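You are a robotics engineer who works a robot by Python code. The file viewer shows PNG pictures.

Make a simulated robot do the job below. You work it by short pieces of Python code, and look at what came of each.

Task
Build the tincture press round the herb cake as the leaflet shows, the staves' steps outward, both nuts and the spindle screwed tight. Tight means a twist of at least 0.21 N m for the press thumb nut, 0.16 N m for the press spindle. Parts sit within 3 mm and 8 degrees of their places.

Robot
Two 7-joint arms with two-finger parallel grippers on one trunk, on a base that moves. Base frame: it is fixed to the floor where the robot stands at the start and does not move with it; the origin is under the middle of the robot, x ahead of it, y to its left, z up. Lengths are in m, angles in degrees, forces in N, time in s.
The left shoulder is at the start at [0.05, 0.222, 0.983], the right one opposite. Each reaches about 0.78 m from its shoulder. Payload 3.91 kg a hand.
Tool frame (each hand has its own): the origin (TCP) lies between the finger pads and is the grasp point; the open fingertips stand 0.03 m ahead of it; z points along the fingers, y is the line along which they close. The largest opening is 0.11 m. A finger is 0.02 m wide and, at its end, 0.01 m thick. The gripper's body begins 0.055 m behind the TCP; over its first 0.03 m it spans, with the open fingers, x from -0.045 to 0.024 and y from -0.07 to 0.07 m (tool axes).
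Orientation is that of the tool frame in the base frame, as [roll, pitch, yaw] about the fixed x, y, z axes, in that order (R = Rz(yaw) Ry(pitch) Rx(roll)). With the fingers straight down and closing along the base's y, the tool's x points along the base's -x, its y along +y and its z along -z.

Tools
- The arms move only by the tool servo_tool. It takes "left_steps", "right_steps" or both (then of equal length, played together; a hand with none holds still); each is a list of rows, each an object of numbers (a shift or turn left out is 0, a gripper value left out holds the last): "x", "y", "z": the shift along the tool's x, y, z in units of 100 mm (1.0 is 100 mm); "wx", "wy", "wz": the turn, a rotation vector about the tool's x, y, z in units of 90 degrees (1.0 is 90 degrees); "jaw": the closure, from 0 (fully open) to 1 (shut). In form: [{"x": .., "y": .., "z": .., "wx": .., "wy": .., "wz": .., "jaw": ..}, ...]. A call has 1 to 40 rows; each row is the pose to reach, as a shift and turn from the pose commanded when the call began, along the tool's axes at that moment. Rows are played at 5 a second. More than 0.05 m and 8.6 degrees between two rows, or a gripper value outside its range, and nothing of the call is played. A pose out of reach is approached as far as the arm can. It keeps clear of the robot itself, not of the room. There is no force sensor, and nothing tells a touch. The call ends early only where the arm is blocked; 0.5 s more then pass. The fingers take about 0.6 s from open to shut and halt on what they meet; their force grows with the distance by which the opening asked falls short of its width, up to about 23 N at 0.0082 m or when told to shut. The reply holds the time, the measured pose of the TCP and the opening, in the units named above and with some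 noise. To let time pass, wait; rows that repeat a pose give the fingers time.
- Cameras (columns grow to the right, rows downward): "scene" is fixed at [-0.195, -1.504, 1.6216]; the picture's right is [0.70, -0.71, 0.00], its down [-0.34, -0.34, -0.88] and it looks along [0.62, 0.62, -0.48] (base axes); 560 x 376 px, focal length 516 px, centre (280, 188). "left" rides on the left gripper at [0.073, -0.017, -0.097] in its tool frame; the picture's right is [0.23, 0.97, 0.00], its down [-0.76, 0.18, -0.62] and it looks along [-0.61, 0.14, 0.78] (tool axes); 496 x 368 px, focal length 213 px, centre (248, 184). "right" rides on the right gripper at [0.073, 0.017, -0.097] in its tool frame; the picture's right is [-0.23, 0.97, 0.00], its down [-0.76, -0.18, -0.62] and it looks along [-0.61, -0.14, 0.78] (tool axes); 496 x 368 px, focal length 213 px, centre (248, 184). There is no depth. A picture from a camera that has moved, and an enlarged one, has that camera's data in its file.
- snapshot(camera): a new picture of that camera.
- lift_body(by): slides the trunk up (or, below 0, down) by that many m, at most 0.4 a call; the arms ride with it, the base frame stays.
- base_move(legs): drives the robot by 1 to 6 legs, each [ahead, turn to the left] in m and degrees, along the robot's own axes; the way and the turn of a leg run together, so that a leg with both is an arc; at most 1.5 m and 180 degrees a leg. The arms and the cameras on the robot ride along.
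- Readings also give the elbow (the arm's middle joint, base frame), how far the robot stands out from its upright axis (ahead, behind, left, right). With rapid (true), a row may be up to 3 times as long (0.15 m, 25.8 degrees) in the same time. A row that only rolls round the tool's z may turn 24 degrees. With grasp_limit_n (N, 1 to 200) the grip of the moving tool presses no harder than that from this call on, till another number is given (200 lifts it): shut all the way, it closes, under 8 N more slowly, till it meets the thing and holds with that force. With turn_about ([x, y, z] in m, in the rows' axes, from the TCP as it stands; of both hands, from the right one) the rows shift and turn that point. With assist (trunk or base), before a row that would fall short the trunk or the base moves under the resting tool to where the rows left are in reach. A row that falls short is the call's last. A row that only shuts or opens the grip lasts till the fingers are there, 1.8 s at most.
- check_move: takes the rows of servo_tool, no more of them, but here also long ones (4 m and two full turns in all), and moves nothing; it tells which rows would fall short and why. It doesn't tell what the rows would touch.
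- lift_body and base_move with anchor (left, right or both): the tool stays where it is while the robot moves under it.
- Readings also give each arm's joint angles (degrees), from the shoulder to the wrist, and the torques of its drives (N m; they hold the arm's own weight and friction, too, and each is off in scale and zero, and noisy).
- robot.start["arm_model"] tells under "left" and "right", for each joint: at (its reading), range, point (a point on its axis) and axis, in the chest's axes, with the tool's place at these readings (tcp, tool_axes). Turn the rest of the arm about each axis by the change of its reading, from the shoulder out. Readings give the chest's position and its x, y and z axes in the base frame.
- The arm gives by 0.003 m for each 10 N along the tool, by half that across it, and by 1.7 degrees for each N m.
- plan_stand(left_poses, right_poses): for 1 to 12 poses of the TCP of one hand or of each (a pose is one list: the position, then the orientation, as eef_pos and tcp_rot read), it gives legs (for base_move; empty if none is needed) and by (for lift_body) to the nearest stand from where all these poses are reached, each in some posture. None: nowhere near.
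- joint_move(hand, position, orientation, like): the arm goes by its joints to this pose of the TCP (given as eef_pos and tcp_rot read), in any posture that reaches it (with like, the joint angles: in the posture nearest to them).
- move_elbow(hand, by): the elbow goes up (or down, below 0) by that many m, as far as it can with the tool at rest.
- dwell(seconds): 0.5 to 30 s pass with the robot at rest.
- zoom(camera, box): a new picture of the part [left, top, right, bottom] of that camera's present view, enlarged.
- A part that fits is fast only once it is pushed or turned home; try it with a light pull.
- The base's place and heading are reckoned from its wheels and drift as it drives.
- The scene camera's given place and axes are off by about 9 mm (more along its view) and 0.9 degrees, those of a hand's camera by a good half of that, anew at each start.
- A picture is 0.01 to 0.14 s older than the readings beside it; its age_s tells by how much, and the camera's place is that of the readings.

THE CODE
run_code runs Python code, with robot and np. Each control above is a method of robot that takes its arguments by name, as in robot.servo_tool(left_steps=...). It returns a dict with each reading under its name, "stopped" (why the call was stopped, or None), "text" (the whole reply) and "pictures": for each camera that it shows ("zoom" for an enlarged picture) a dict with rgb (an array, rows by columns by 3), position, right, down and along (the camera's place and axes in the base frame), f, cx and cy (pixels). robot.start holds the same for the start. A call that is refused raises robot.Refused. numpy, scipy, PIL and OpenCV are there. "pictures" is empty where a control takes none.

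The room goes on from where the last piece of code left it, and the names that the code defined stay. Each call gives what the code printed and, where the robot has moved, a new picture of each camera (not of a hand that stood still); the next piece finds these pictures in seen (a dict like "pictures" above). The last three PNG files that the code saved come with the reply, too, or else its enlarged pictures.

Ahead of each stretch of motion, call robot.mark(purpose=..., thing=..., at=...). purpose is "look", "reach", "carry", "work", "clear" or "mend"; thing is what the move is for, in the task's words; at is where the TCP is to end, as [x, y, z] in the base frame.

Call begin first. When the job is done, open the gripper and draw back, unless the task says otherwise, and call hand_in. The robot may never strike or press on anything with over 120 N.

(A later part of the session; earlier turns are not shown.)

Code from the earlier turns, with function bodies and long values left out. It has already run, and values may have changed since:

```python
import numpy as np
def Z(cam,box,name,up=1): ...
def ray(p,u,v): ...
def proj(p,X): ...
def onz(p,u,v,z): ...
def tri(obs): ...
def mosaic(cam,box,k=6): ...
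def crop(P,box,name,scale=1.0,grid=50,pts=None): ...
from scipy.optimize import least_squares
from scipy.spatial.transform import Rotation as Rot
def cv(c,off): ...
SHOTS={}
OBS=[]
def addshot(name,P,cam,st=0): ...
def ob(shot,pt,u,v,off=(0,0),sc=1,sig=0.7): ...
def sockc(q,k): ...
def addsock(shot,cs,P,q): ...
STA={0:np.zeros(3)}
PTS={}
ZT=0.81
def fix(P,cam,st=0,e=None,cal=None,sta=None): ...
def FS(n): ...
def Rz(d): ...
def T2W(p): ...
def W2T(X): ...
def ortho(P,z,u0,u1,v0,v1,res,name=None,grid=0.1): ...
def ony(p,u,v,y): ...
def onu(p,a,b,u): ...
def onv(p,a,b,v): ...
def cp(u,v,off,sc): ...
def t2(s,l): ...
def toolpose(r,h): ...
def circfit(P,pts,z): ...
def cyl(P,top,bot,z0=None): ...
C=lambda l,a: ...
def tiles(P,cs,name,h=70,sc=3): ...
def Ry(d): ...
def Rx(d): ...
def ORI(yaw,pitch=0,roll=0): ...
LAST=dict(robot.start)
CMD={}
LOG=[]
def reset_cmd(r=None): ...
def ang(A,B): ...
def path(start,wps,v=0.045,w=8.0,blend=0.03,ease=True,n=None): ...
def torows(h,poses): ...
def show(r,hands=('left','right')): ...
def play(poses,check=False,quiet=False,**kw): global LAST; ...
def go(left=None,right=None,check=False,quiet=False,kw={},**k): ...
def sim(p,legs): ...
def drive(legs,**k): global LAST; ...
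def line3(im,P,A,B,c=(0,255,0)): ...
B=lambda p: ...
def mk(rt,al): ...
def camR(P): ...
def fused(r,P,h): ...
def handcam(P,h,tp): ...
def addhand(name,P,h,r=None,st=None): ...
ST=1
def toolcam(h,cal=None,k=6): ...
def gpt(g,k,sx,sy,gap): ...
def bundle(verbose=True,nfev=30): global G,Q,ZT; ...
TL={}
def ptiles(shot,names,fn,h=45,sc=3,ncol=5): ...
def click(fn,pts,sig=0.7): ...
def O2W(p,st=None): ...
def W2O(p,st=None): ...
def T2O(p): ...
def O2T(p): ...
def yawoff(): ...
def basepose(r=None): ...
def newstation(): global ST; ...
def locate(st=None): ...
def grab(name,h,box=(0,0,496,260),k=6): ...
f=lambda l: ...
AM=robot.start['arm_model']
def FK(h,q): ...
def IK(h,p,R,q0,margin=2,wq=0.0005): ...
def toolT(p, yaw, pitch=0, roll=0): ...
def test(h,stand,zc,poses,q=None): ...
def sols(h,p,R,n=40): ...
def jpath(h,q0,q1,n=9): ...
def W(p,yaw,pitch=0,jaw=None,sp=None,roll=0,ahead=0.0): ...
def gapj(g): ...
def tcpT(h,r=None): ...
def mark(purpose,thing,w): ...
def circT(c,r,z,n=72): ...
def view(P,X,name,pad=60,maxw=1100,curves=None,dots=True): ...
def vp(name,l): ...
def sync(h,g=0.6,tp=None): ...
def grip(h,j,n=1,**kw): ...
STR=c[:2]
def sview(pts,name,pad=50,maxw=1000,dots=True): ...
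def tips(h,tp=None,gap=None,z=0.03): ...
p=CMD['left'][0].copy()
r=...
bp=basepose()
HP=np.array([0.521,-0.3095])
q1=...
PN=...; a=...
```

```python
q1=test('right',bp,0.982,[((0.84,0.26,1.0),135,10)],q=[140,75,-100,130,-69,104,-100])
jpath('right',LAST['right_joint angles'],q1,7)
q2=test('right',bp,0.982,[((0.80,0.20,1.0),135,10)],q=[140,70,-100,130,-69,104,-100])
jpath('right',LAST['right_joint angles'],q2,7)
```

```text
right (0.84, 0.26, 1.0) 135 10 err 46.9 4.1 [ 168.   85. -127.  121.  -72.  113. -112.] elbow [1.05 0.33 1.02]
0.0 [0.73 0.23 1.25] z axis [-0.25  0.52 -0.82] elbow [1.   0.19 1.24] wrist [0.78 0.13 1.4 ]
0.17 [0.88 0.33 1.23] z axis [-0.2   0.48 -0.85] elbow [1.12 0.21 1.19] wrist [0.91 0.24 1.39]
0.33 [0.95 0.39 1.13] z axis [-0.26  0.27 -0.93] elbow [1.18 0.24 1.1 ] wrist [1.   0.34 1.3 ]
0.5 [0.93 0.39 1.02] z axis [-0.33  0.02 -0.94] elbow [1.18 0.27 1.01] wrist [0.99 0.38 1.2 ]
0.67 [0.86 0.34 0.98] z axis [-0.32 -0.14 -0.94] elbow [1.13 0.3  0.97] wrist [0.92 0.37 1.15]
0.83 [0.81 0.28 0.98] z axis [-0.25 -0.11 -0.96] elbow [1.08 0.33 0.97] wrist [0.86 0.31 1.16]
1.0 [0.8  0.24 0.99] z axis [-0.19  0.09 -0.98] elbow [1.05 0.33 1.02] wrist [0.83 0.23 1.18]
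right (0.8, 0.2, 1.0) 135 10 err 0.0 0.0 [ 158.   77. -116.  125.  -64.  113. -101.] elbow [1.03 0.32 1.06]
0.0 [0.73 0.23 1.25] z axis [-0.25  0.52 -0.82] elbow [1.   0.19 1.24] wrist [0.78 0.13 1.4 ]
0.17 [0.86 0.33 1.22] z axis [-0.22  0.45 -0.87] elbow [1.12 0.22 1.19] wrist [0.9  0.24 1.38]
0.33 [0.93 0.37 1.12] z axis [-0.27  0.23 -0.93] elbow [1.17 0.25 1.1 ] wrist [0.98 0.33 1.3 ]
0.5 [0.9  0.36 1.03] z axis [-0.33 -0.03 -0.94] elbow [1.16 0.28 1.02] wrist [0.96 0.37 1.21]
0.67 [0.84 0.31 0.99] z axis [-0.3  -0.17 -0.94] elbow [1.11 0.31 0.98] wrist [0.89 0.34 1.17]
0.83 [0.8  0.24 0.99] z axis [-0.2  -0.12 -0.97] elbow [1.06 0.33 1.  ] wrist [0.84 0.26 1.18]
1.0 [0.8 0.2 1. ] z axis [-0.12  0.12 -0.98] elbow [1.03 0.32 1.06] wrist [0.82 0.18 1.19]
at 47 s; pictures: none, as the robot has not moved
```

```python
def jmove(h,w,like):
    global LAST
    r=robot.joint_move(hand=h,position=[float(x) for x in w[0]],orientation=Rot.from_matrix(w[1]).as_euler('xyz',degrees=True).tolist(),like=[float(x) for x in like])
    LAST=r;LOG.append(r);CMD[h]=(w[0].copy(),w[1].copy());show(r,[h]);return r
q2=test('right',bp,0.982,[((0.80,0.16,0.99),138,8)],q=[150,68,-108,127,-62,108,-98])
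a=np.radians(50);PN=HP+0.059*np.array([np.cos(a),np.sin(a)])
mark('reach','grey hoop',W([*PN,0.84],140))
r=jmove('right',W([0.80,0.16,0.99],138,8),q2)
print(r['text'][-300:])
print(go(right=[W([0.68,-0.06,0.96],140,3,gapj(0.05)),W([*PN,0.895],140,0,gapj(0.03)),W([*PN,0.838],140,0)],check=True))
```

```text
right (0.8, 0.16, 0.99) 138 8 err 0.0 0.0 [ 151.   74. -108.  129.  -59.  109.  -95.] elbow [1.02 0.32 1.07]
right pos [ 1.4656 -0.4172  0.9899] err mm [ 0.2  0.2 -0.1] rot err [0.09 0.05 0.23] gap 0.1103 
   q [142.8, 74.4, -100.3, 129.1, -60.5, 111.1, -94.5] tq [7.09, -5.83, 3.42, -3.43, 0.07, 0.0, -0.05] elb [1.7167, -0.3278, 1.0582]
t 52.0 stopped None base [1.5455, -0.8116, 147.9] chest [1.5467, -0.8134, 0.9849] out [0.385, 0.293, 0.568, 0.567]
t_elbow: [1.7167, -0.3278, 1.0582]
trunk travel left (down, up): [-0.225, 0.257]
robot x, y, heading: [1.5455, -0.8116, 147.9]
stands out: [0.385, 0.293, 0.568, 0.567]
chest position: [1.5467, -0.8134, 0.9849]
chest axes: [[-0.8481, 0.5298, -0.0001], [-0.5298, -0.8481, -0.0001], [-0.0001, 0.0, 1.0]]
every row is in reach
at 52 s; pictures: scene, right
```

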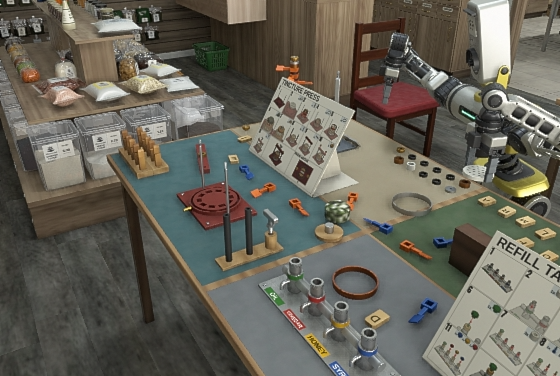

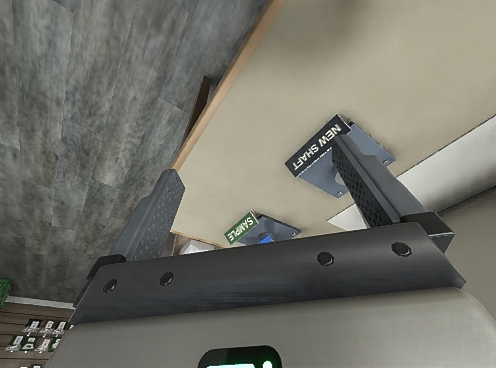

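```python
r=go(right=[W([0.68,-0.06,0.96],140,3,gapj(0.05)),W([*PN,0.885],140,0,gapj(0.026))]);print(O2T(r['right_elbow']),tcpT('right'))
grab('R5','right');view(FS('R5'),np.vstack([circT(HP,0.0605,0.815),circT(HP,0.0576,0.815)]),'z1.png',pad=100)
```

```text
right pos [ 1.1055 -0.7481  0.8865] err mm [-0.5 -0.6  1.5] rot err [ 0.05 -0.08 -0.07] gap 0.0266 
   q [113.8, -22.8, -104.3, 51.9, -58.3, 86.2, -83.3] tq [16.9, 3.93, 3.32, -3.41, 0.12, -0.02, 0.02] elb [1.3379, -0.5832, 1.0868]
t 55.4 stopped None base [1.5455, -0.8116, 147.9] chest [1.5457, -0.8143, 0.9809] out [0.455, 0.293, 0.568, 0.293]
[ 0.7294 -0.0369  1.0868] [ 0.5587 -0.265   0.8865]
at 55 s; pictures: scene, right, z1.png
```

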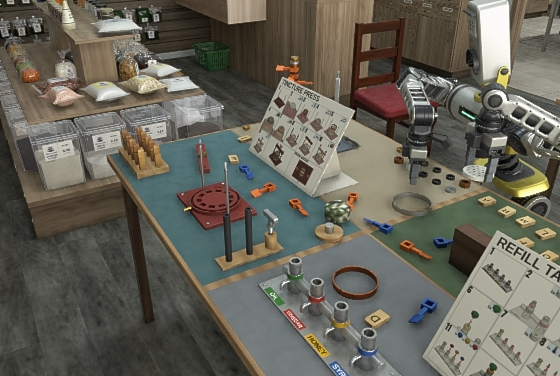

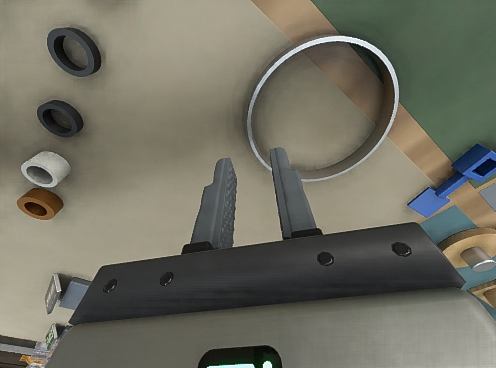

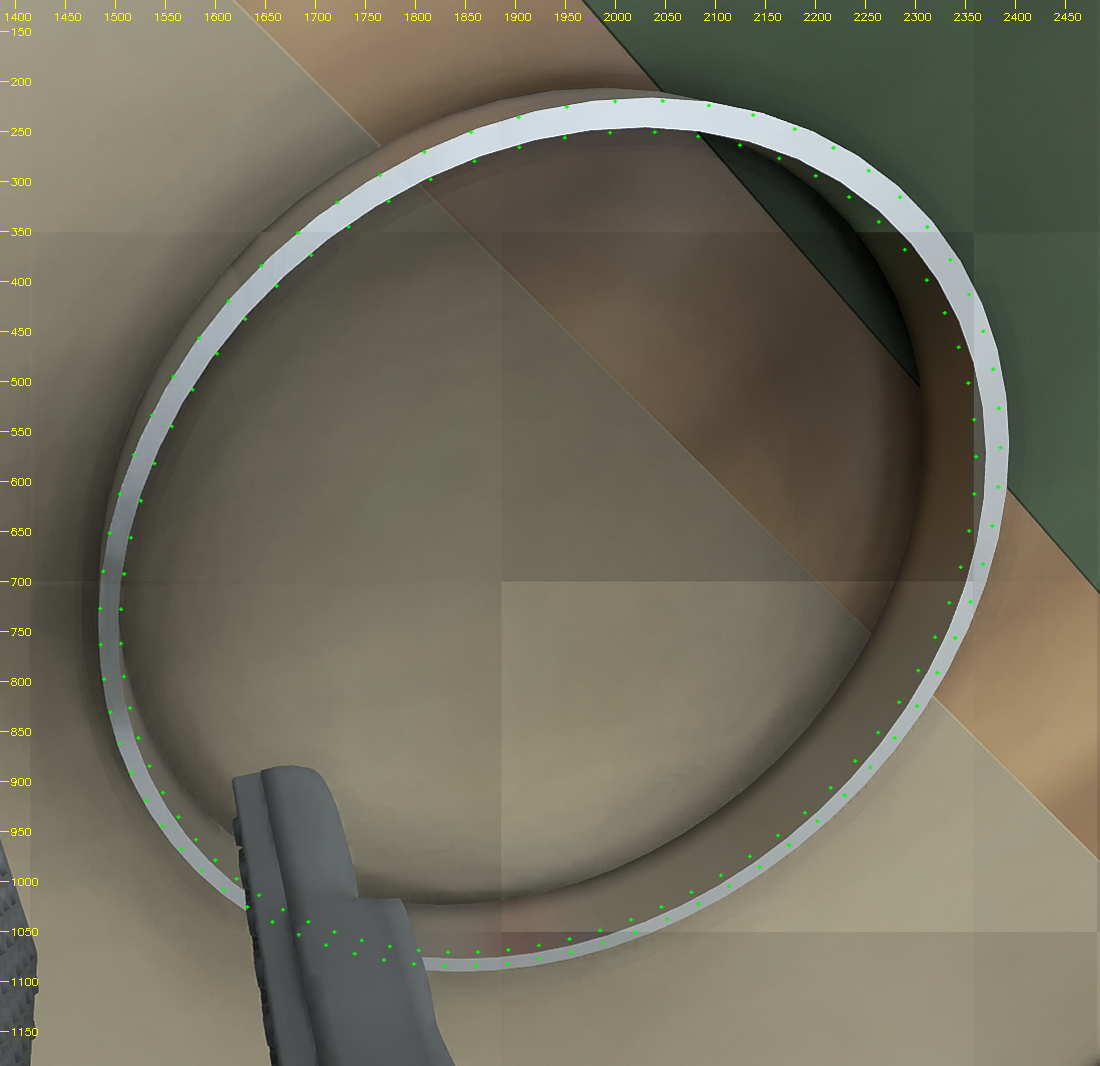

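```python
c,rr,e=circfit(FS('R5'),vp('z1.png',[(99,620),(170,380),(330,205),(650,97),(880,166),(1008,440),(935,695),(750,878),(460,971),(150,805)]),0.815);print(c,rr,e)
print(circfit(FS('R5'),vp('z1.png',[(119,620),(645,127),(986,450),(460,958)]),0.815))
HP=c;PN=HP+0.0596*np.array([np.cos(a),np.sin(a)])
sync('right',0.8,SHOTS['R5']['tool'])
g=W([*PN,0.8345],140,0,sp=0.025);mark('reach','grey hoop',g)
r=go(right=[g]);print(tcpT('right'))
r=grip('right',1.0)
print(tcpT('right'))
g=W([*PN,0.885],140,0,sp=0.025);mark('carry','grey hoop',g)
r=go(right=[g])
grab('R6','right');view(FS('R6'),np.vstack([circT(HP,0.061,0.815+0.0505)]),'z1.png',pad=100)
sview(np.vstack([circT(HP,0.061,0.815+0.0505,36),tips('right')]),'z2.png');
```

```text
[ 0.5204 -0.3098] 0.061120831735761404 0.0003218311779065869
(array([ 0.5203, -0.3096]), np.float64(0.05840421733043786), np.float64(1.5631100987872903e-06))
right pos [ 1.1062 -0.7457  0.8326] err mm [ 0.3  1.6 -1.9] rot err [ 0.14 -0.03 -0.07] gap 0.0266 
   q [108.6, -22.3, -107.9, 55.6, -61.5, 80.4, -81.4] tq [16.43, 4.04, 3.36, -2.42, 0.1, -0.08, 0.01] elb [1.3363, -0.5725, 1.0627]
t 56.7 stopped None base [1.5455, -0.8116, 147.9] chest [1.5457, -0.8143, 0.9809] out [0.455, 0.293, 0.568, 0.293]
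[ 0.5586 -0.2625  0.8326]
right pos [ 1.1066 -0.7457  0.8324] err mm [ 0.7  1.6 -2.1] rot err [ 0.14 -0.03  0.03] gap 0.0025 
   q [108.6, -22.2, -107.9, 55.8, -61.5, 80.3, -81.4] tq [16.92, 4.26, 3.3, -2.8, 0.05, -0.03, 0.03] elb [1.3363, -0.5725, 1.0627]
t 57.2 stopped None base [1.5455, -0.8116, 147.9] chest [1.5458, -0.8143, 0.9809] out [0.455, 0.293, 0.568, 0.293]
[ 0.559  -0.2624  0.8324]
right pos [ 1.1058 -0.7466  0.8835] err mm [-0.1  0.7 -1.5] rot err [0.03 0.14 0.03] gap 0.0025 
   q [113.6, -22.3, -104.8, 53.0, -58.3, 85.2, -83.1] tq [16.59, 4.8, 3.78, -3.13, 0.04, -0.16, 0.06] elb [1.3449, -0.5767, 1.0857]
t 58.6 stopped None base [1.5455, -0.8116, 147.9] chest [1.5457, -0.8116, 0.9825] out [0.455, 0.293, 0.568, 0.293]
at 59 s; pictures: scene, right, z1.png, z2.png
```

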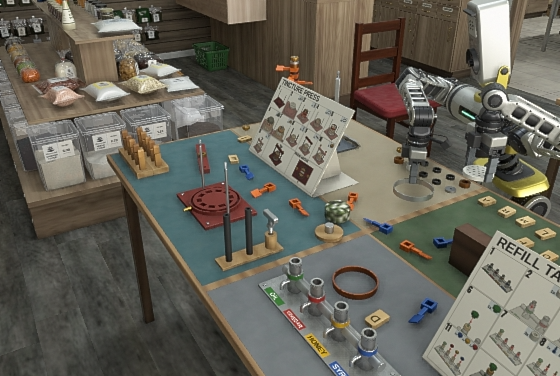

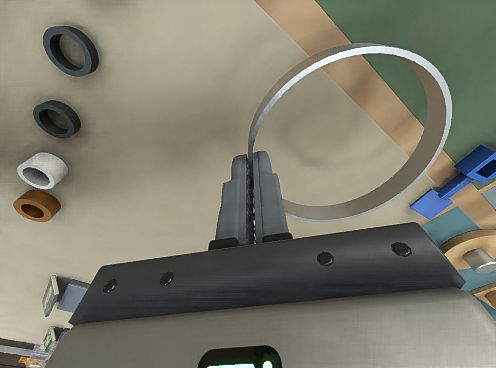

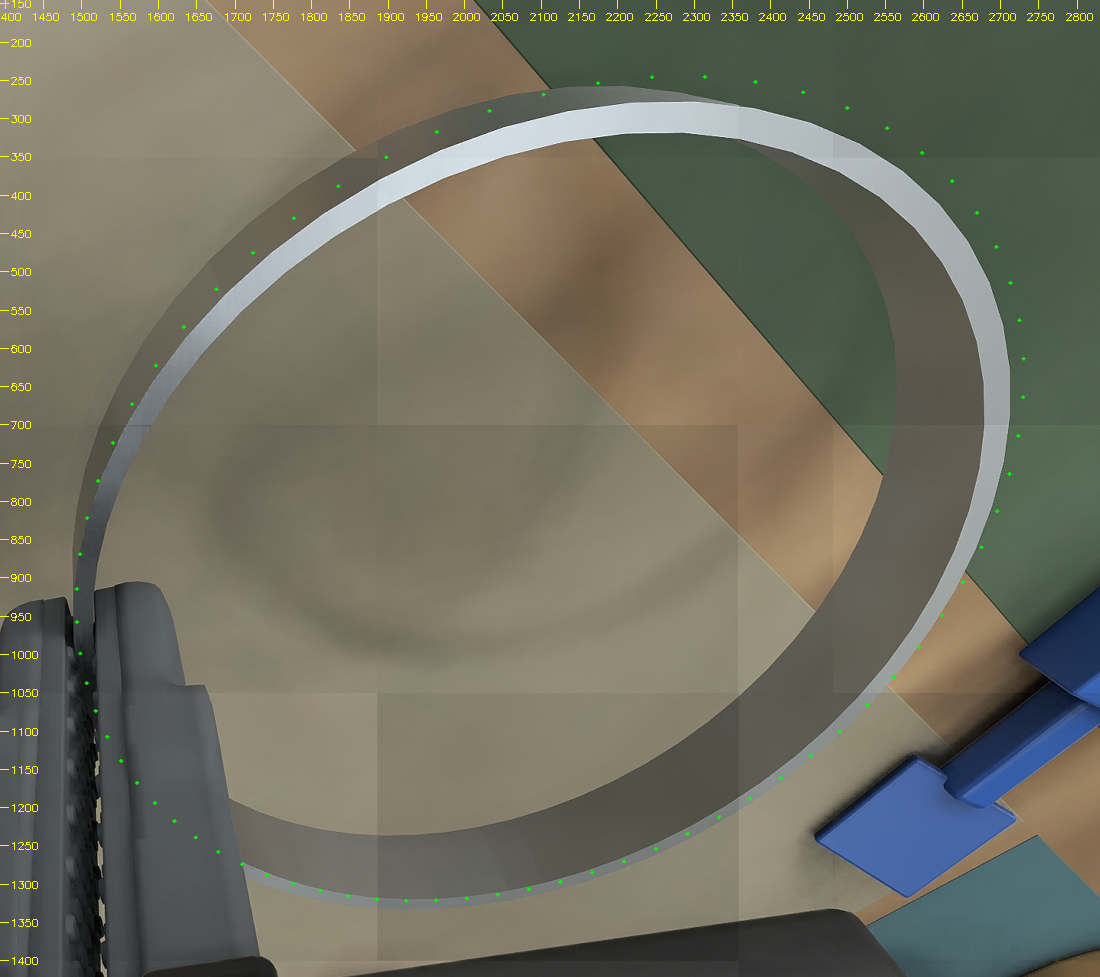

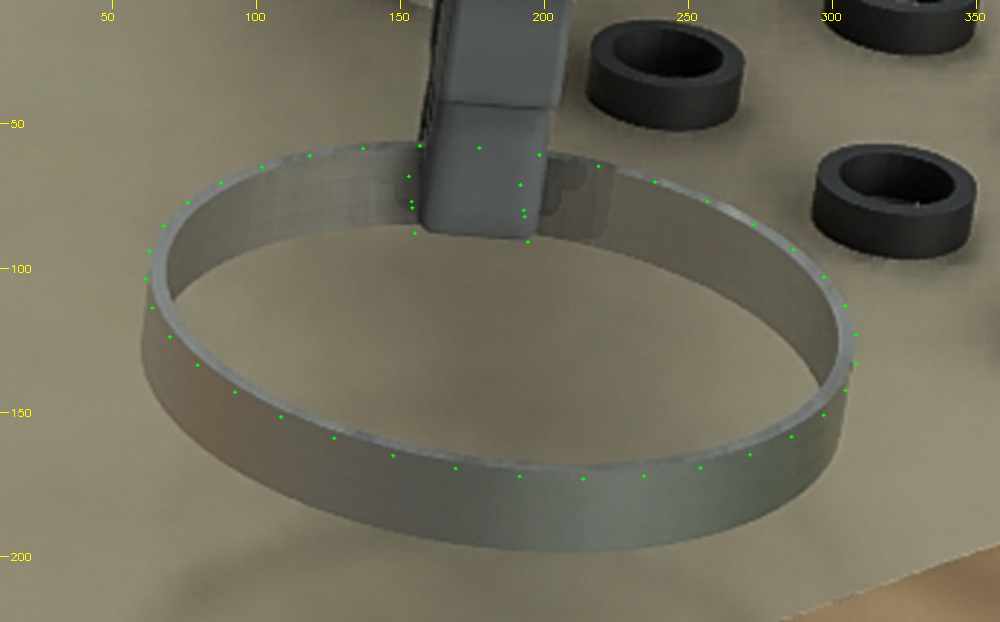

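```python
def toolpts(h,l,tp=None):
    p,R=tp or toolpose(LAST,h);return np.array([O2W(p+R@np.array(x)) for x in l])
bx=[[x,y,z] for x in(-0.024,0.024) for y in(-0.053,0.053) for z in(-0.059,-0.1)]
sview(np.vstack([toolpts('right',bx+[[0.073,0.017,-0.097],[0,0,-0.19],[0,0,0.03]])]),'z1.png',pad=90);
sview(np.vstack([toolpts('left',bx+[[0.073,-0.017,-0.097],[0,0,-0.19],[0,0,0.03]])]),'z2.png',pad=90);
```

```text
at 59 s; pictures: z1.png, z2.png
```

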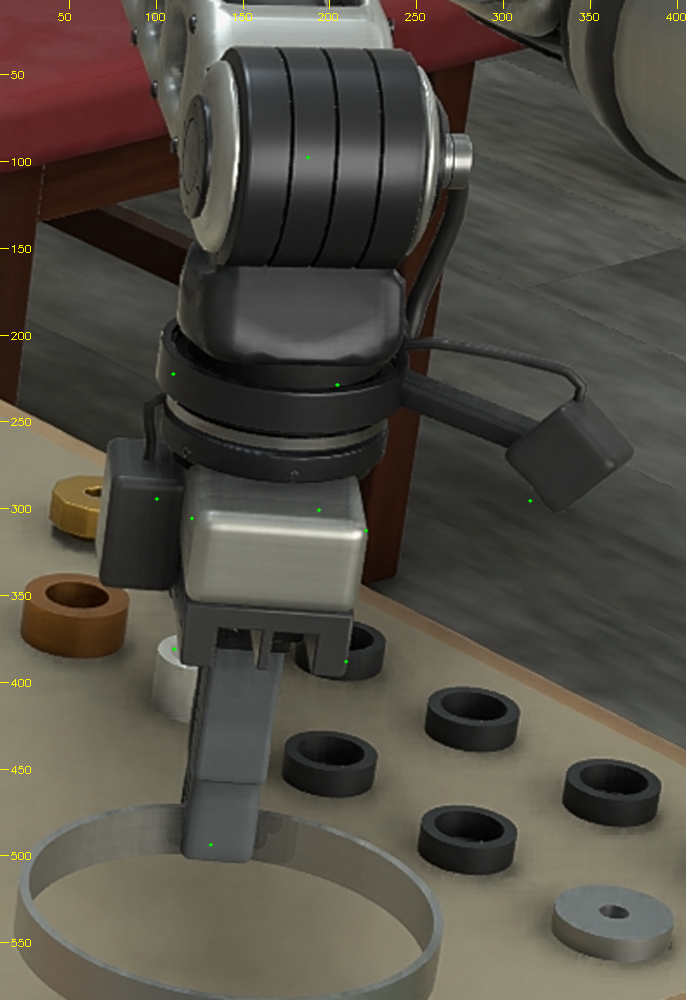

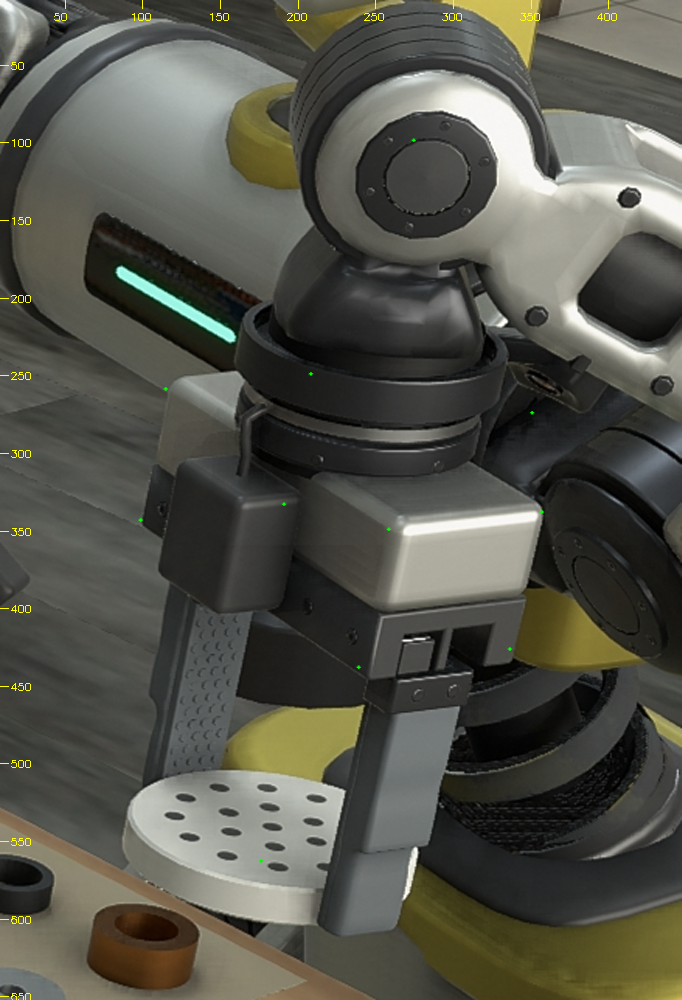

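```python
def IKm(h,p,R,q0):
    rg=np.array(AM[h]['range']);mid=rg.mean(1);hw=(rg[:,1]-rg[:,0])/2;q=np.array(q0,float)
    for it in range(60):
        pp,RR,pts,axs=FK(h,q);e=np.r_[p-pp,0.2*Rot.from_matrix(R@RR.T).as_rotvec()]
        J=np.vstack([np.cross(axs,pp-pts).T,0.2*axs.T]);Ji=J.T@np.linalg.inv(J@J.T+1e-5*np.eye(6))
        m=hw-np.abs(q-mid);gr=-np.sign(q-mid)*np.exp(-np.maximum(m,-5)/12)*0.15
        dq=Ji@e+(np.eye(7)-Ji@J)@gr*(it<50);dq*=min(1,0.3/np.abs(dq).max());q=q+np.degrees(dq)
    m=hw-np.abs(q-mid);return q,(m.min() if np.linalg.norm(e)<1e-3 else -99),int(np.argmin(m))+1
def marg(h,stand,zc,poses):
    out=[]
    for p,yaw,pitch in poses:
        pc=Rz(-stand[2])@(np.array(p)-[stand[0],stand[1],zc]);y=yaw-stand[2]
        q,m,j=IKm(h,pc,ORI(y,pitch),[110,35,-100,100,-75,88,-110+(y if h=='left' else -y)]);out.append('%d:%d'%(j,m))
    return ' '.join(out)
sk=lambda a,z:(0.047*np.cos(np.radians(a)),0.047*np.sin(np.radians(a)),z)
PL=[((-0.13,0.32,0.96),0,0),((-0.13,0.32,0.91),0,0),((-0.13,0.51,0.96),0,0),((-0.074,0.51,0.91),0,0),((-0.14,0.46,0.91),0,28),((-0.14,0.37,0.91),0,28),(sk(-126,1.0),-36,0),(sk(-162,0.92),-72,0),(sk(-54,1.0),36,0),(sk(-18,0.92),72,0),(sk(54,0.92),144,0),((0,0,0.86),0,0)]
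PR=[((-0.06,0,0.95),-90,0),((0.095,-0.49,0.84),-125,0),((0.273,-0.245,0.85),0,20),((0.21,-0.308,0.85),0,0),((-0.087,-0.28,0.97),0,0),((0,0.092,1.15),0,0),((0,0,1.1),0,0)]
for zc in (1.0,1.1):
  for st in [(-0.38,0,0),(-0.38,0.08,0),(-0.42,0.1,0),(-0.42,0.16,0),(-0.40,0.05,10),(-0.38,0.05,-10),(-0.40,0.15,-15)]:
    print(zc,st,'L',marg('left',st,zc,PL),' R',marg('right',st,zc,PR))
```

```text
1.0 (-0.38, 0, 0) L 6:1 4:5 7:-4 7:-1 7:-1 4:-5 6:24 7:12 6:23 6:29 6:29 6:34  R 6:30 6:25 7:18 7:7 6:9 6:3 6:15
1.0 (-0.38, 0.08, 0) L 4:6 4:1 6:0 6:5 4:-3 4:-15 2:15 7:12 2:11 2:17 2:28 2:23  R 4:25 6:24 7:7 7:-5 6:0 6:8 6:14
1.0 (-0.42, 0.1, 0) L 4:13 4:8 6:-3 6:9 4:-1 4:-10 2:8 7:5 2:1 2:9 2:22 2:17  R 6:27 4:-99 7:-99 7:-99 6:2 6:6 6:13
1.0 (-0.42, 0.16, 0) L 4:15 4:10 6:1 6:12 4:-8 4:-11 2:-8 7:1 2:-99 2:-10 2:9 2:4  R 6:24 4:-99 7:-99 7:-99 6:-1 6:7 6:11
1.0 (-0.4, 0.05, 10) L 4:18 4:13 6:3 7:8 4:7 4:-3 2:8 7:2 2:1 2:7 2:19 2:15  R 4:24 6:22 7:14 7:2 6:-5 6:8 6:13
1.0 (-0.38, 0.05, -10) L 6:-1 4:-4 7:0 7:3 4:0 4:-14 6:24 7:19 6:23 6:29 6:29 6:34  R 6:30 6:25 7:-2 7:-99 6:13 6:2 6:14
1.0 (-0.4, 0.15, -15) L 4:1 4:-5 4:11 6:14 4:-14 4:-23 2:18 7:17 2:15 2:23 6:28 2:28  R 6:28 4:-99 7:-99 7:-99 7:11 6:4 6:13
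1.1 (-0.38, 0, 0) L 4:1 4:0 7:-4 7:-2 7:-3 4:-8 2:31 7:14 2:29 2:33 6:36 2:37  R 4:29 6:38 7:19 7:7 4:8 2:16 6:24
1.1 (-0.38, 0.08, 0) L 4:-2 4:-3 7:12 7:14 4:-6 4:-19 2:16 7:15 2:14 2:18 2:29 2:22  R 4:19 6:37 7:7 7:-6 6:13 6:20 6:23
1.1 (-0.42, 0.1, 0) L 4:5 4:4 6:14 7:18 4:-4 4:-14 2:11 7:7 2:6 2:11 2:23 2:17  R 4:25 4:-99 7:-99 7:-99 6:15 6:19 6:22
1.1 (-0.42, 0.16, 0) L 4:7 4:6 4:12 4:22 4:-11 4:-15 2:-2 7:4 2:-15 2:-5 2:11 2:4  R 4:21 4:-99 7:-99 7:-99 7:12 6:18 6:20
1.1 (-0.4, 0.05, 10) L 4:10 4:9 7:9 7:8 4:5 4:-6 2:9 7:4 2:5 2:8 2:20 2:15  R 4:17 6:38 7:15 7:2 4:9 6:19 6:22
1.1 (-0.38, 0.05, -10) L 4:-8 4:-9 7:0 7:4 2:-3 4:-18 6:32 7:22 6:30 6:35 6:36 6:40  R 4:31 6:36 7:-6 7:-99 4:19 2:14 6:24
1.1 (-0.4, 0.15, -15) L 4:-9 4:-10 4:3 4:11 4:-18 4:-30 2:20 7:20 2:19 2:24 6:35 2:28  R 4:31 4:-99 7:-99 7:-99 7:13 6:18 6:22
at 59 s; pictures: none, as the robot has not moved
```

```python
def lift(by,**k):
    global LAST
    r=robot.lift_body(by=by,**k);LAST=r;LOG.append(r);reset_cmd(r);show(r);return r
def B(p,yaw,pitch=0,jaw=None,sp=None):
    bp=basepose();q=Rz(bp[2])@np.array([p[0],p[1],0])+[bp[0],bp[1],p[2]];return W(q,yaw+bp[2],pitch,jaw,sp)
robot.mark(purpose='carry',thing='strainer disc and grey hoop',at=T2O([0,0.1,1.08]).tolist())
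r=lift(0.065)
lw=[B([0.36,0.17,1.09],0)];rw=[B([0.34,-0.12,1.09],-70)]
print(go(lw,rw,check=True))
r=go(lw,rw)
bp=basepose();legs=[[-0.42,90-bp[2]]];print(bp,sim(bp,legs))
```

```text
left pos [ 1.0554 -0.958   1.067 ] err mm [0. 0. 0.] rot err [0. 0. 0.] gap 0.0789 
   q [148.6, 73.9, -116.7, 104.4, -67.1, 114.9, -149.2] tq [7.4, -7.98, 5.29, -1.71, 0.14, 0.09, -0.02] elb [1.1848, -1.1831, 1.1248]
right pos [ 1.1069 -0.7456  0.9463] err mm [0. 0. 0.] rot err [0. 0. 0.] gap 0.0025 
   q [114.1, -22.4, -105.6, 52.9, -57.3, 84.8, -83.5] tq [17.77, 4.8, 3.66, -3.68, 0.17, -0.03, -0.04] elb [1.3433, -0.5763, 1.1515]
t 60.0 stopped None base [1.5454, -0.8116, 147.9] chest [1.5461, -0.814, 1.0469] out [0.456, 0.293, 0.568, 0.293]
every row is in reach
left pos [ 1.1511 -0.7676  1.0896] err mm [ 0.4 -0.2 -0.4] rot err [-0.04 -0.45 -0.11] gap 0.0789 
   q [142.0, 41.5, -109.7, 104.5, -49.2, 97.3, -121.2] tq [9.58, -1.72, 4.83, -2.92, 0.14, -0.06, 0.05] elb [1.1586, -1.0529, 1.2306]
right pos [ 1.3187 -0.5314  1.0935] err mm [-2.6  0.7  3.5] rot err [-0.04 -0.2  -0.21] gap 0.0025 
   q [142.3, 34.2, -106.6, 104.7, -45.6, 94.5, -44.1] tq [11.84, -0.74, 4.04, -3.77, 0.07, -0.11, -0.06] elb [1.5637, -0.3851, 1.2486]
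t 62.3 stopped None base [1.5454, -0.8116, 147.9] chest [1.5453, -0.813, 1.0487] out [0.408, 0.293, 0.474, 0.439]
(np.float64(0.9972259151705306), np.float64(-0.19212064695185935), np.float64(165.84651710632826)) [(np.float64(1.237), np.float64(-0.5), np.float64(90.0))]
at 62 s; pictures: scene, right, left
```

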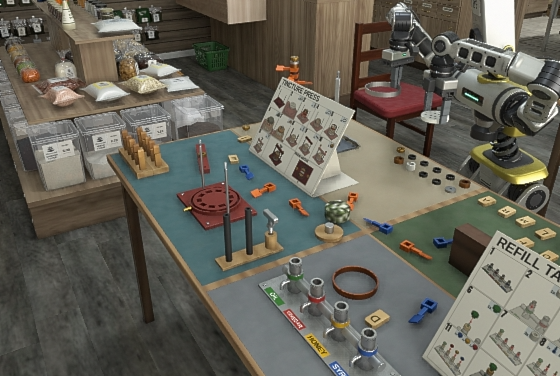

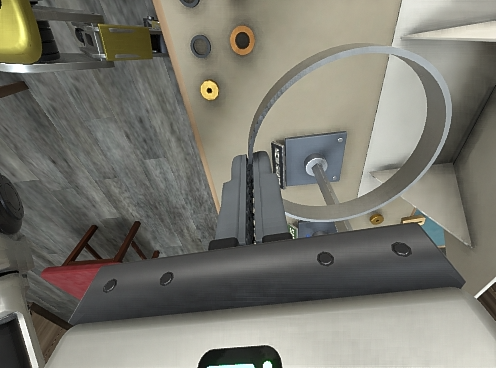

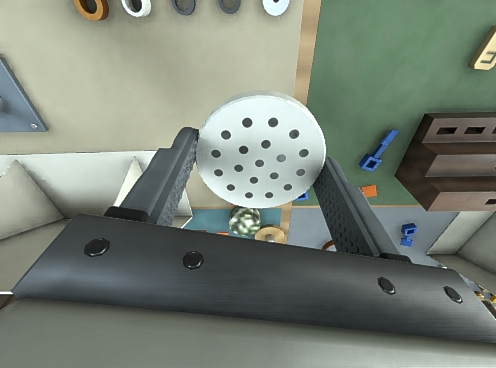

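```python
legs=[[-0.33,92-bp[2]],[0.92,0],[0.77,86],[0.5,0]];print(sim(bp,legs))
r=drive(legs);print(r['text'][-60:]);print(basepose())
newstation();grab('L7','left');grab('R7','right')
ptiles('L7',['T_teal_f+','rk_f+t','rk_b-t','rk_m-t','rk_f-t','b-+','b++','rod+','T_teal_b+','nutA'],'z1.png',h=270,sc=0.5)
```

```text
[(np.float64(1.191), np.float64(-0.431), np.float64(92.0)), (np.float64(1.158), np.float64(0.488), np.float64(92.0)), (np.float64(0.664), np.float64(0.983), np.float64(178.0)), (np.float64(0.164), np.float64(1.0), np.float64(178.0))]
left pos [0.7634 0.5167 1.0898] err mm [0. 0. 0.] rot err [0. 0. 0.] gap 0.0789 
   q [141.9, 41.3, -109.5, 104.6, -49.5, 97.6, -121.0] tq [9.4, -1.56, 4.42, -2.89, -0.02, -0.06, 0.04] elb [0.8368, 0.2415, 1.2314]
right pos [0.87   0.7843 1.0945] err mm [0. 0. 0.] rot err [0. 0. 0.] gap 0.0025 
   q [142.1, 34.2, -106.4, 104.6, -45.7, 94.6, -44.2] tq [13.14, -0.54, 3.66, -4.03, 0.0, -0.16, 0.03] elb [1.076, 0.985, 1.2484]
t 76.7 stopped None base [1.1567, 0.5646, 161.7] chest [1.1577, 0.5655, 1.0486] out [0.406, 0.293, 0.473, 0.438]
, -0.9489, 0.0], [0.0003, -0.0001, 1.0]]
cut short: leg 1, 3
(np.float64(0.20612843843466333), np.float64(1.0014709047533896), np.float64(179.43435100488847))
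at 77 s; pictures: scene, right, left, z1.png
```

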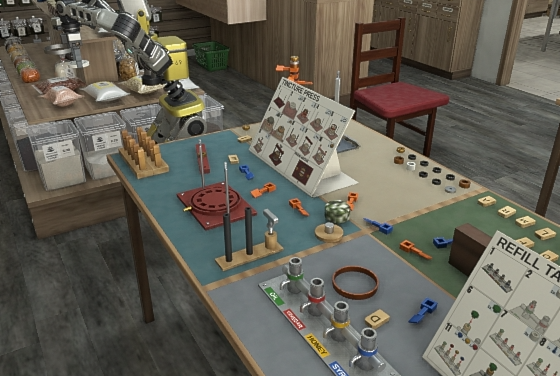

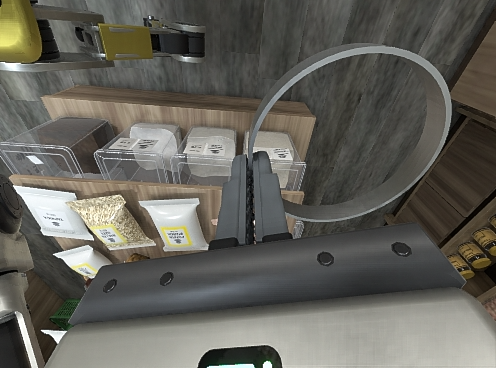

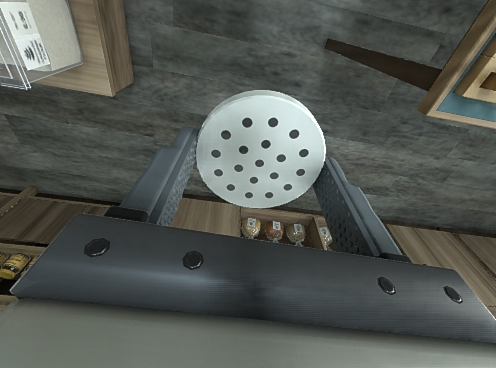

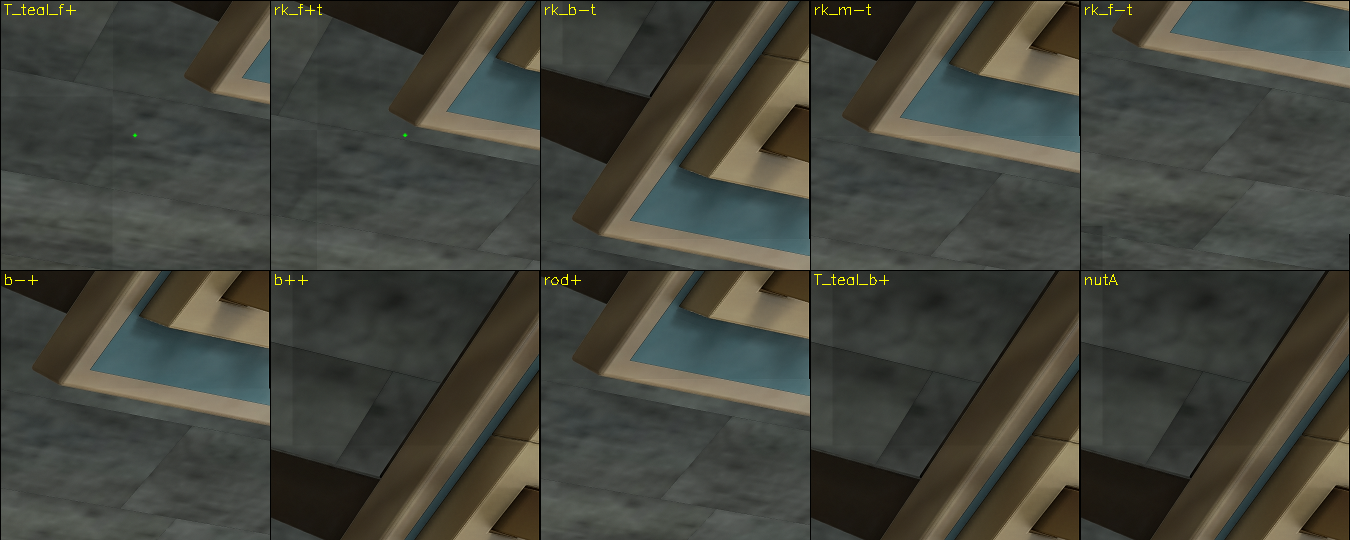

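```python
shot,L_,w,sc,nc=TL['z1.png'];_,x0,y0=L_[2]
P=FS('L7');pp=[W2T(onz(P,x0+(x-540)/sc,y0+y/sc,ZT))[:2] for x,y in((630,219),(809,254),(784,6))];print(pp,W2T(PTS['T_teal_f+']))
d1=pp[1]-pp[0];d2=pp[2]-pp[0];e1=np.degrees(np.arctan2(d1[1],d1[0]))+90;e2=np.degrees(np.arctan2(d2[1],d2[0]));print(e1,e2)
e=np.radians((e1+e2)/2);Xo=W2O(onz(P,x0+(630-540)/sc,y0+219/sc,ZT));th=STA[ST][2]-e
STA[ST]=np.r_[(PTS['T_teal_f+']-Rot.from_rotvec([0,0,th]).as_matrix()@Xo)[:2],th]
bp=basepose();print(bp)
```

```text
[array([-0.1418,  0.5001]), array([-0.1365,  0.3764]), array([-0.0349,  0.5045])] [-0.1883  0.5383  0.8002]
2.4271219686585965 2.337026722203077
(np.float64(0.18010567225327034), np.float64(1.0247405084510912), np.float64(177.05227665945762))
at 77 s; pictures: none, as the robot has not moved
```

```python
print('back shelf',W2T(onz(FS('L7'),110*6,197*6,0)),W2T(onz(FS('L7'),470*6,230*6,0)))
legs=[[0.36,0],[0.70,90],[0.40,0]];print(sim(bp,legs))
robot.mark(purpose='carry',thing='strainer disc and grey hoop',at=T2O([-0.08,0.2,1.09]).tolist())
r=drive(legs);print(r['text'][-60:]);print(basepose())
newstation();grab('L8','left')
ptiles('L8',['b--','b-+','b+-','T_teal_f-','T_grey_f+','slv1','slv2','oil1','rod-','tap1'],'z1.png',h=180,sc=0.75)
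```

```text
back shelf [-1.3346  1.7178  0.    ] [-1.1917 -1.2065  0.    ]
[(np.float64(-0.179), np.float64(1.043), np.float64(177.1)), (np.float64(-0.647), np.float64(0.621), np.float64(267.1)), (np.float64(-0.668), np.float64(0.222), np.float64(267.1))]
left pos [ 0.2195 -0.3844  1.0892] err mm [0. 0. 0.] rot err [0. 0. 0.] gap 0.0789 
   q [141.9, 41.3, -109.4, 104.6, -49.5, 97.6, -121.0] tq [9.43, -1.51, 4.51, -3.02, -0.02, -0.06, 0.02] elb [0.4897, -0.2962, 1.229]
right pos [-0.0543 -0.2896  1.0949] err mm [0. 0. 0.] rot err [0. 0. 0.] gap 0.0025 
   q [142.0, 34.2, -106.3, 104.7, -45.7, 94.6, -44.1] tq [13.07, -0.39, 3.7, -4.05, 0.03, -0.14, 0.0] elb [-0.263, -0.0956, 1.2467]
t 85.0 stopped None base [0.1556, 0.0098, -105.9] chest [0.1549, 0.0069, 1.0492] out [0.406, 0.293, 0.473, 0.438]
[0.9614, -0.2752, 0.0], [0.0, 0.0002, 1.0]]
cut short: leg 2
(np.float64(-0.6376584547754237), np.float64(0.2191949588109742), np.float64(-90.52455132561968))
at 85 s; pictures: scene, right, left, z1.png
```

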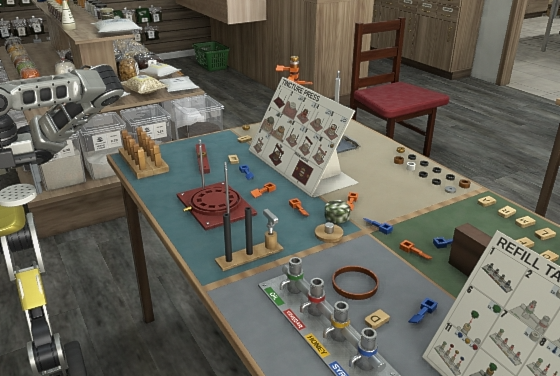

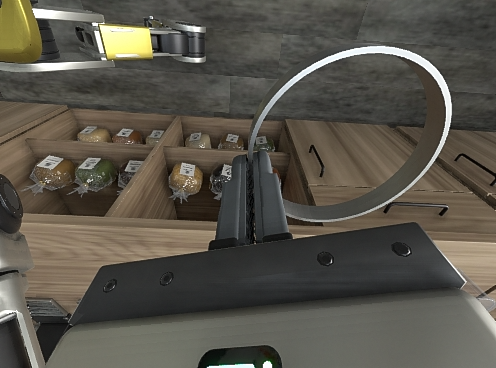

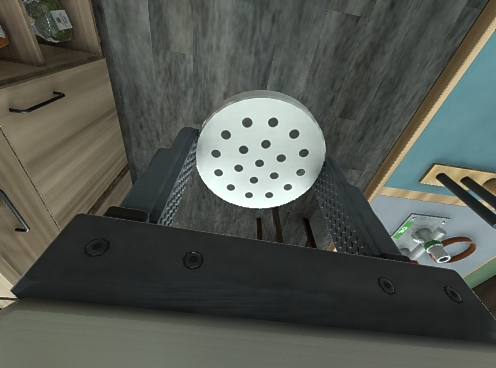

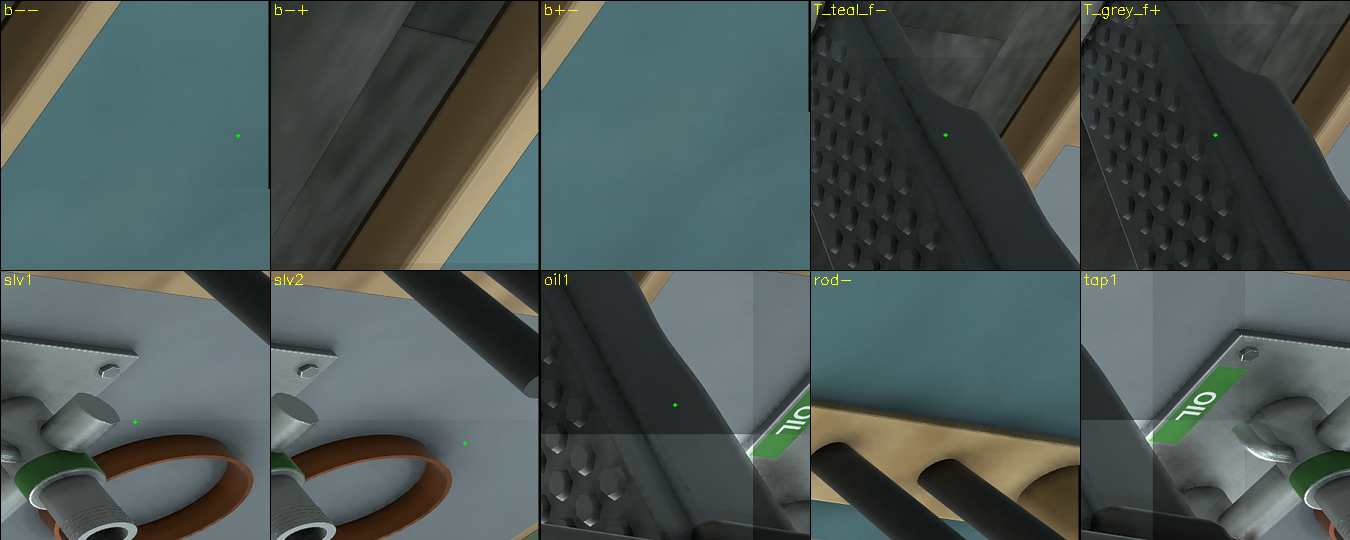

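```python
shot,L_,w,sc,nc=TL['z1.png'];_,x0,y0=L_[9]
for n,(x,y) in {'oil1':(1217,366),'oil2':(1246,369),'oil3':(1181,445),'oil4':(1151,441)}.items(): OBS.append(('L8',n,x0+(x-1080)/sc,y0+(y-270)/sc,2))
click('z1.png',[(1063,145)],2) if False else None
OBS.append(('L8','T_grey_f+',L_[3][1]+(1063-810)/sc,L_[3][2]+145/sc,2))
locate()
ptiles('L8',['T_teal_f-','T_grey_f+','tap1','slv1','oil2'],'z1.png',h=90,sc=1.5)
bp=basepose()
def planlegs(bp,tgt,R=0.18):
    t=((tgt[2]-bp[2]+180)%360)-180;La=R*abs(np.radians(t))
    def f(x): e=sim(bp,[[x[0],0],[La,t],[x[1],0]])[-1];return e
    def res(x):
        x_,y_,h=bp
        x_+=x[0]*np.cos(np.radians(h));y_+=x[0]*np.sin(np.radians(h));s=np.sign(t)
        x_+=s*R*(np.sin(np.radians(h+t))-np.sin(np.radians(h)));y_-=s*R*(np.cos(np.radians(h+t))-np.cos(np.radians(h)));h+=t
        return [x_+x[1]*np.cos(np.radians(h))-tgt[0],y_+x[1]*np.sin(np.radians(h))-tgt[1]]
    x=least_squares(res,[0.1,0.1]).x;return [[float(x[0]),0],[float(La),float(t)],[float(x[1]),0]]
print(planlegs(bp,(-0.41,0.025,10)))
```

```text
STA [-0.0799 -0.0126 -0.0608] rms 0.92 max 2.3 base [ -0.6652   0.2206 -94.1939]
[[0.013215335895773145, 0], [0.32733479959369594, 104.19390280266327], [0.04609262903225406, 0]]
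at 85 s; pictures: z1.png
```

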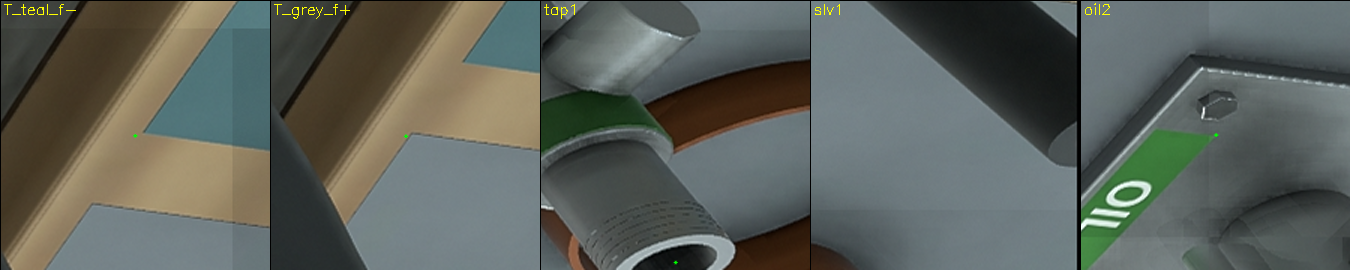

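```python
click('z1.png',[(143,132)],1.5);locate();bp=basepose()
l=planlegs(bp,(-0.41,0.025,10),0.19);print(l)
legs=[[l[1][0]+0.01,l[1][1]],[l[2][0],0]]
r=drive(legs);print(r['text'][-60:]);print(basepose())
newstation();grab('L9','left');grab('R9','right')
ptiles('L9',['b--','b-+','b+-','b++','rk_f-t','rk_f+t','T_teal_f+','rk_b-t','rk_m-t','rk_f-b'],'z1.png',h=180,sc=0.75)
ptiles('R9',['b--','b+-','T_teal_f-','T_grey_f+','slv1','slv2','oil1','oil3','vin4','tap1'],'z2.png',h=180,sc=0.75)
```

```text
STA [-0.086  -0.0169 -0.0533] rms 1.01 max 2.7 base [ -0.6702   0.216  -93.764 ]
[[-0.0020128900063588334, 0], [0.3440943243601297, 103.76396073811065], [0.038073607394273415, 0]]
left pos [ 0.7307 -0.0744  1.0886] err mm [0. 0. 0.] rot err [0. 0. 0.] gap 0.0789 
   q [141.9, 41.4, -109.4, 104.6, -49.6, 97.7, -121.0] tq [8.97, -1.72, 4.51, -3.45, 0.09, 0.07, -0.02] elb [0.5757, 0.1628, 1.2327]
right pos [ 0.7091 -0.3621  1.095 ] err mm [0. 0. 0.] rot err [0. 0. 0.] gap 0.0025 
   q [142.0, 34.2, -106.2, 104.8, -45.7, 94.6, -44.0] tq [12.12, -0.69, 3.88, -4.52, 0.09, -0.05, -0.01] elb [0.5774, -0.614, 1.2467]
t 90.5 stopped None base [0.3701, -0.239, -0.7] chest [0.3698, -0.2404, 1.0483] out [0.407, 0.293, 0.473, 0.438]
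 [0.0122, 0.9999, 0.0], [0.0004, 0.0, 1.0]]
cut short: leg 1
(np.float64(-0.40786988003220565), np.float64(0.019709770515993465), np.float64(11.51072372947285))
at 90 s; pictures: scene, right, left, z1.png, z2.png
```

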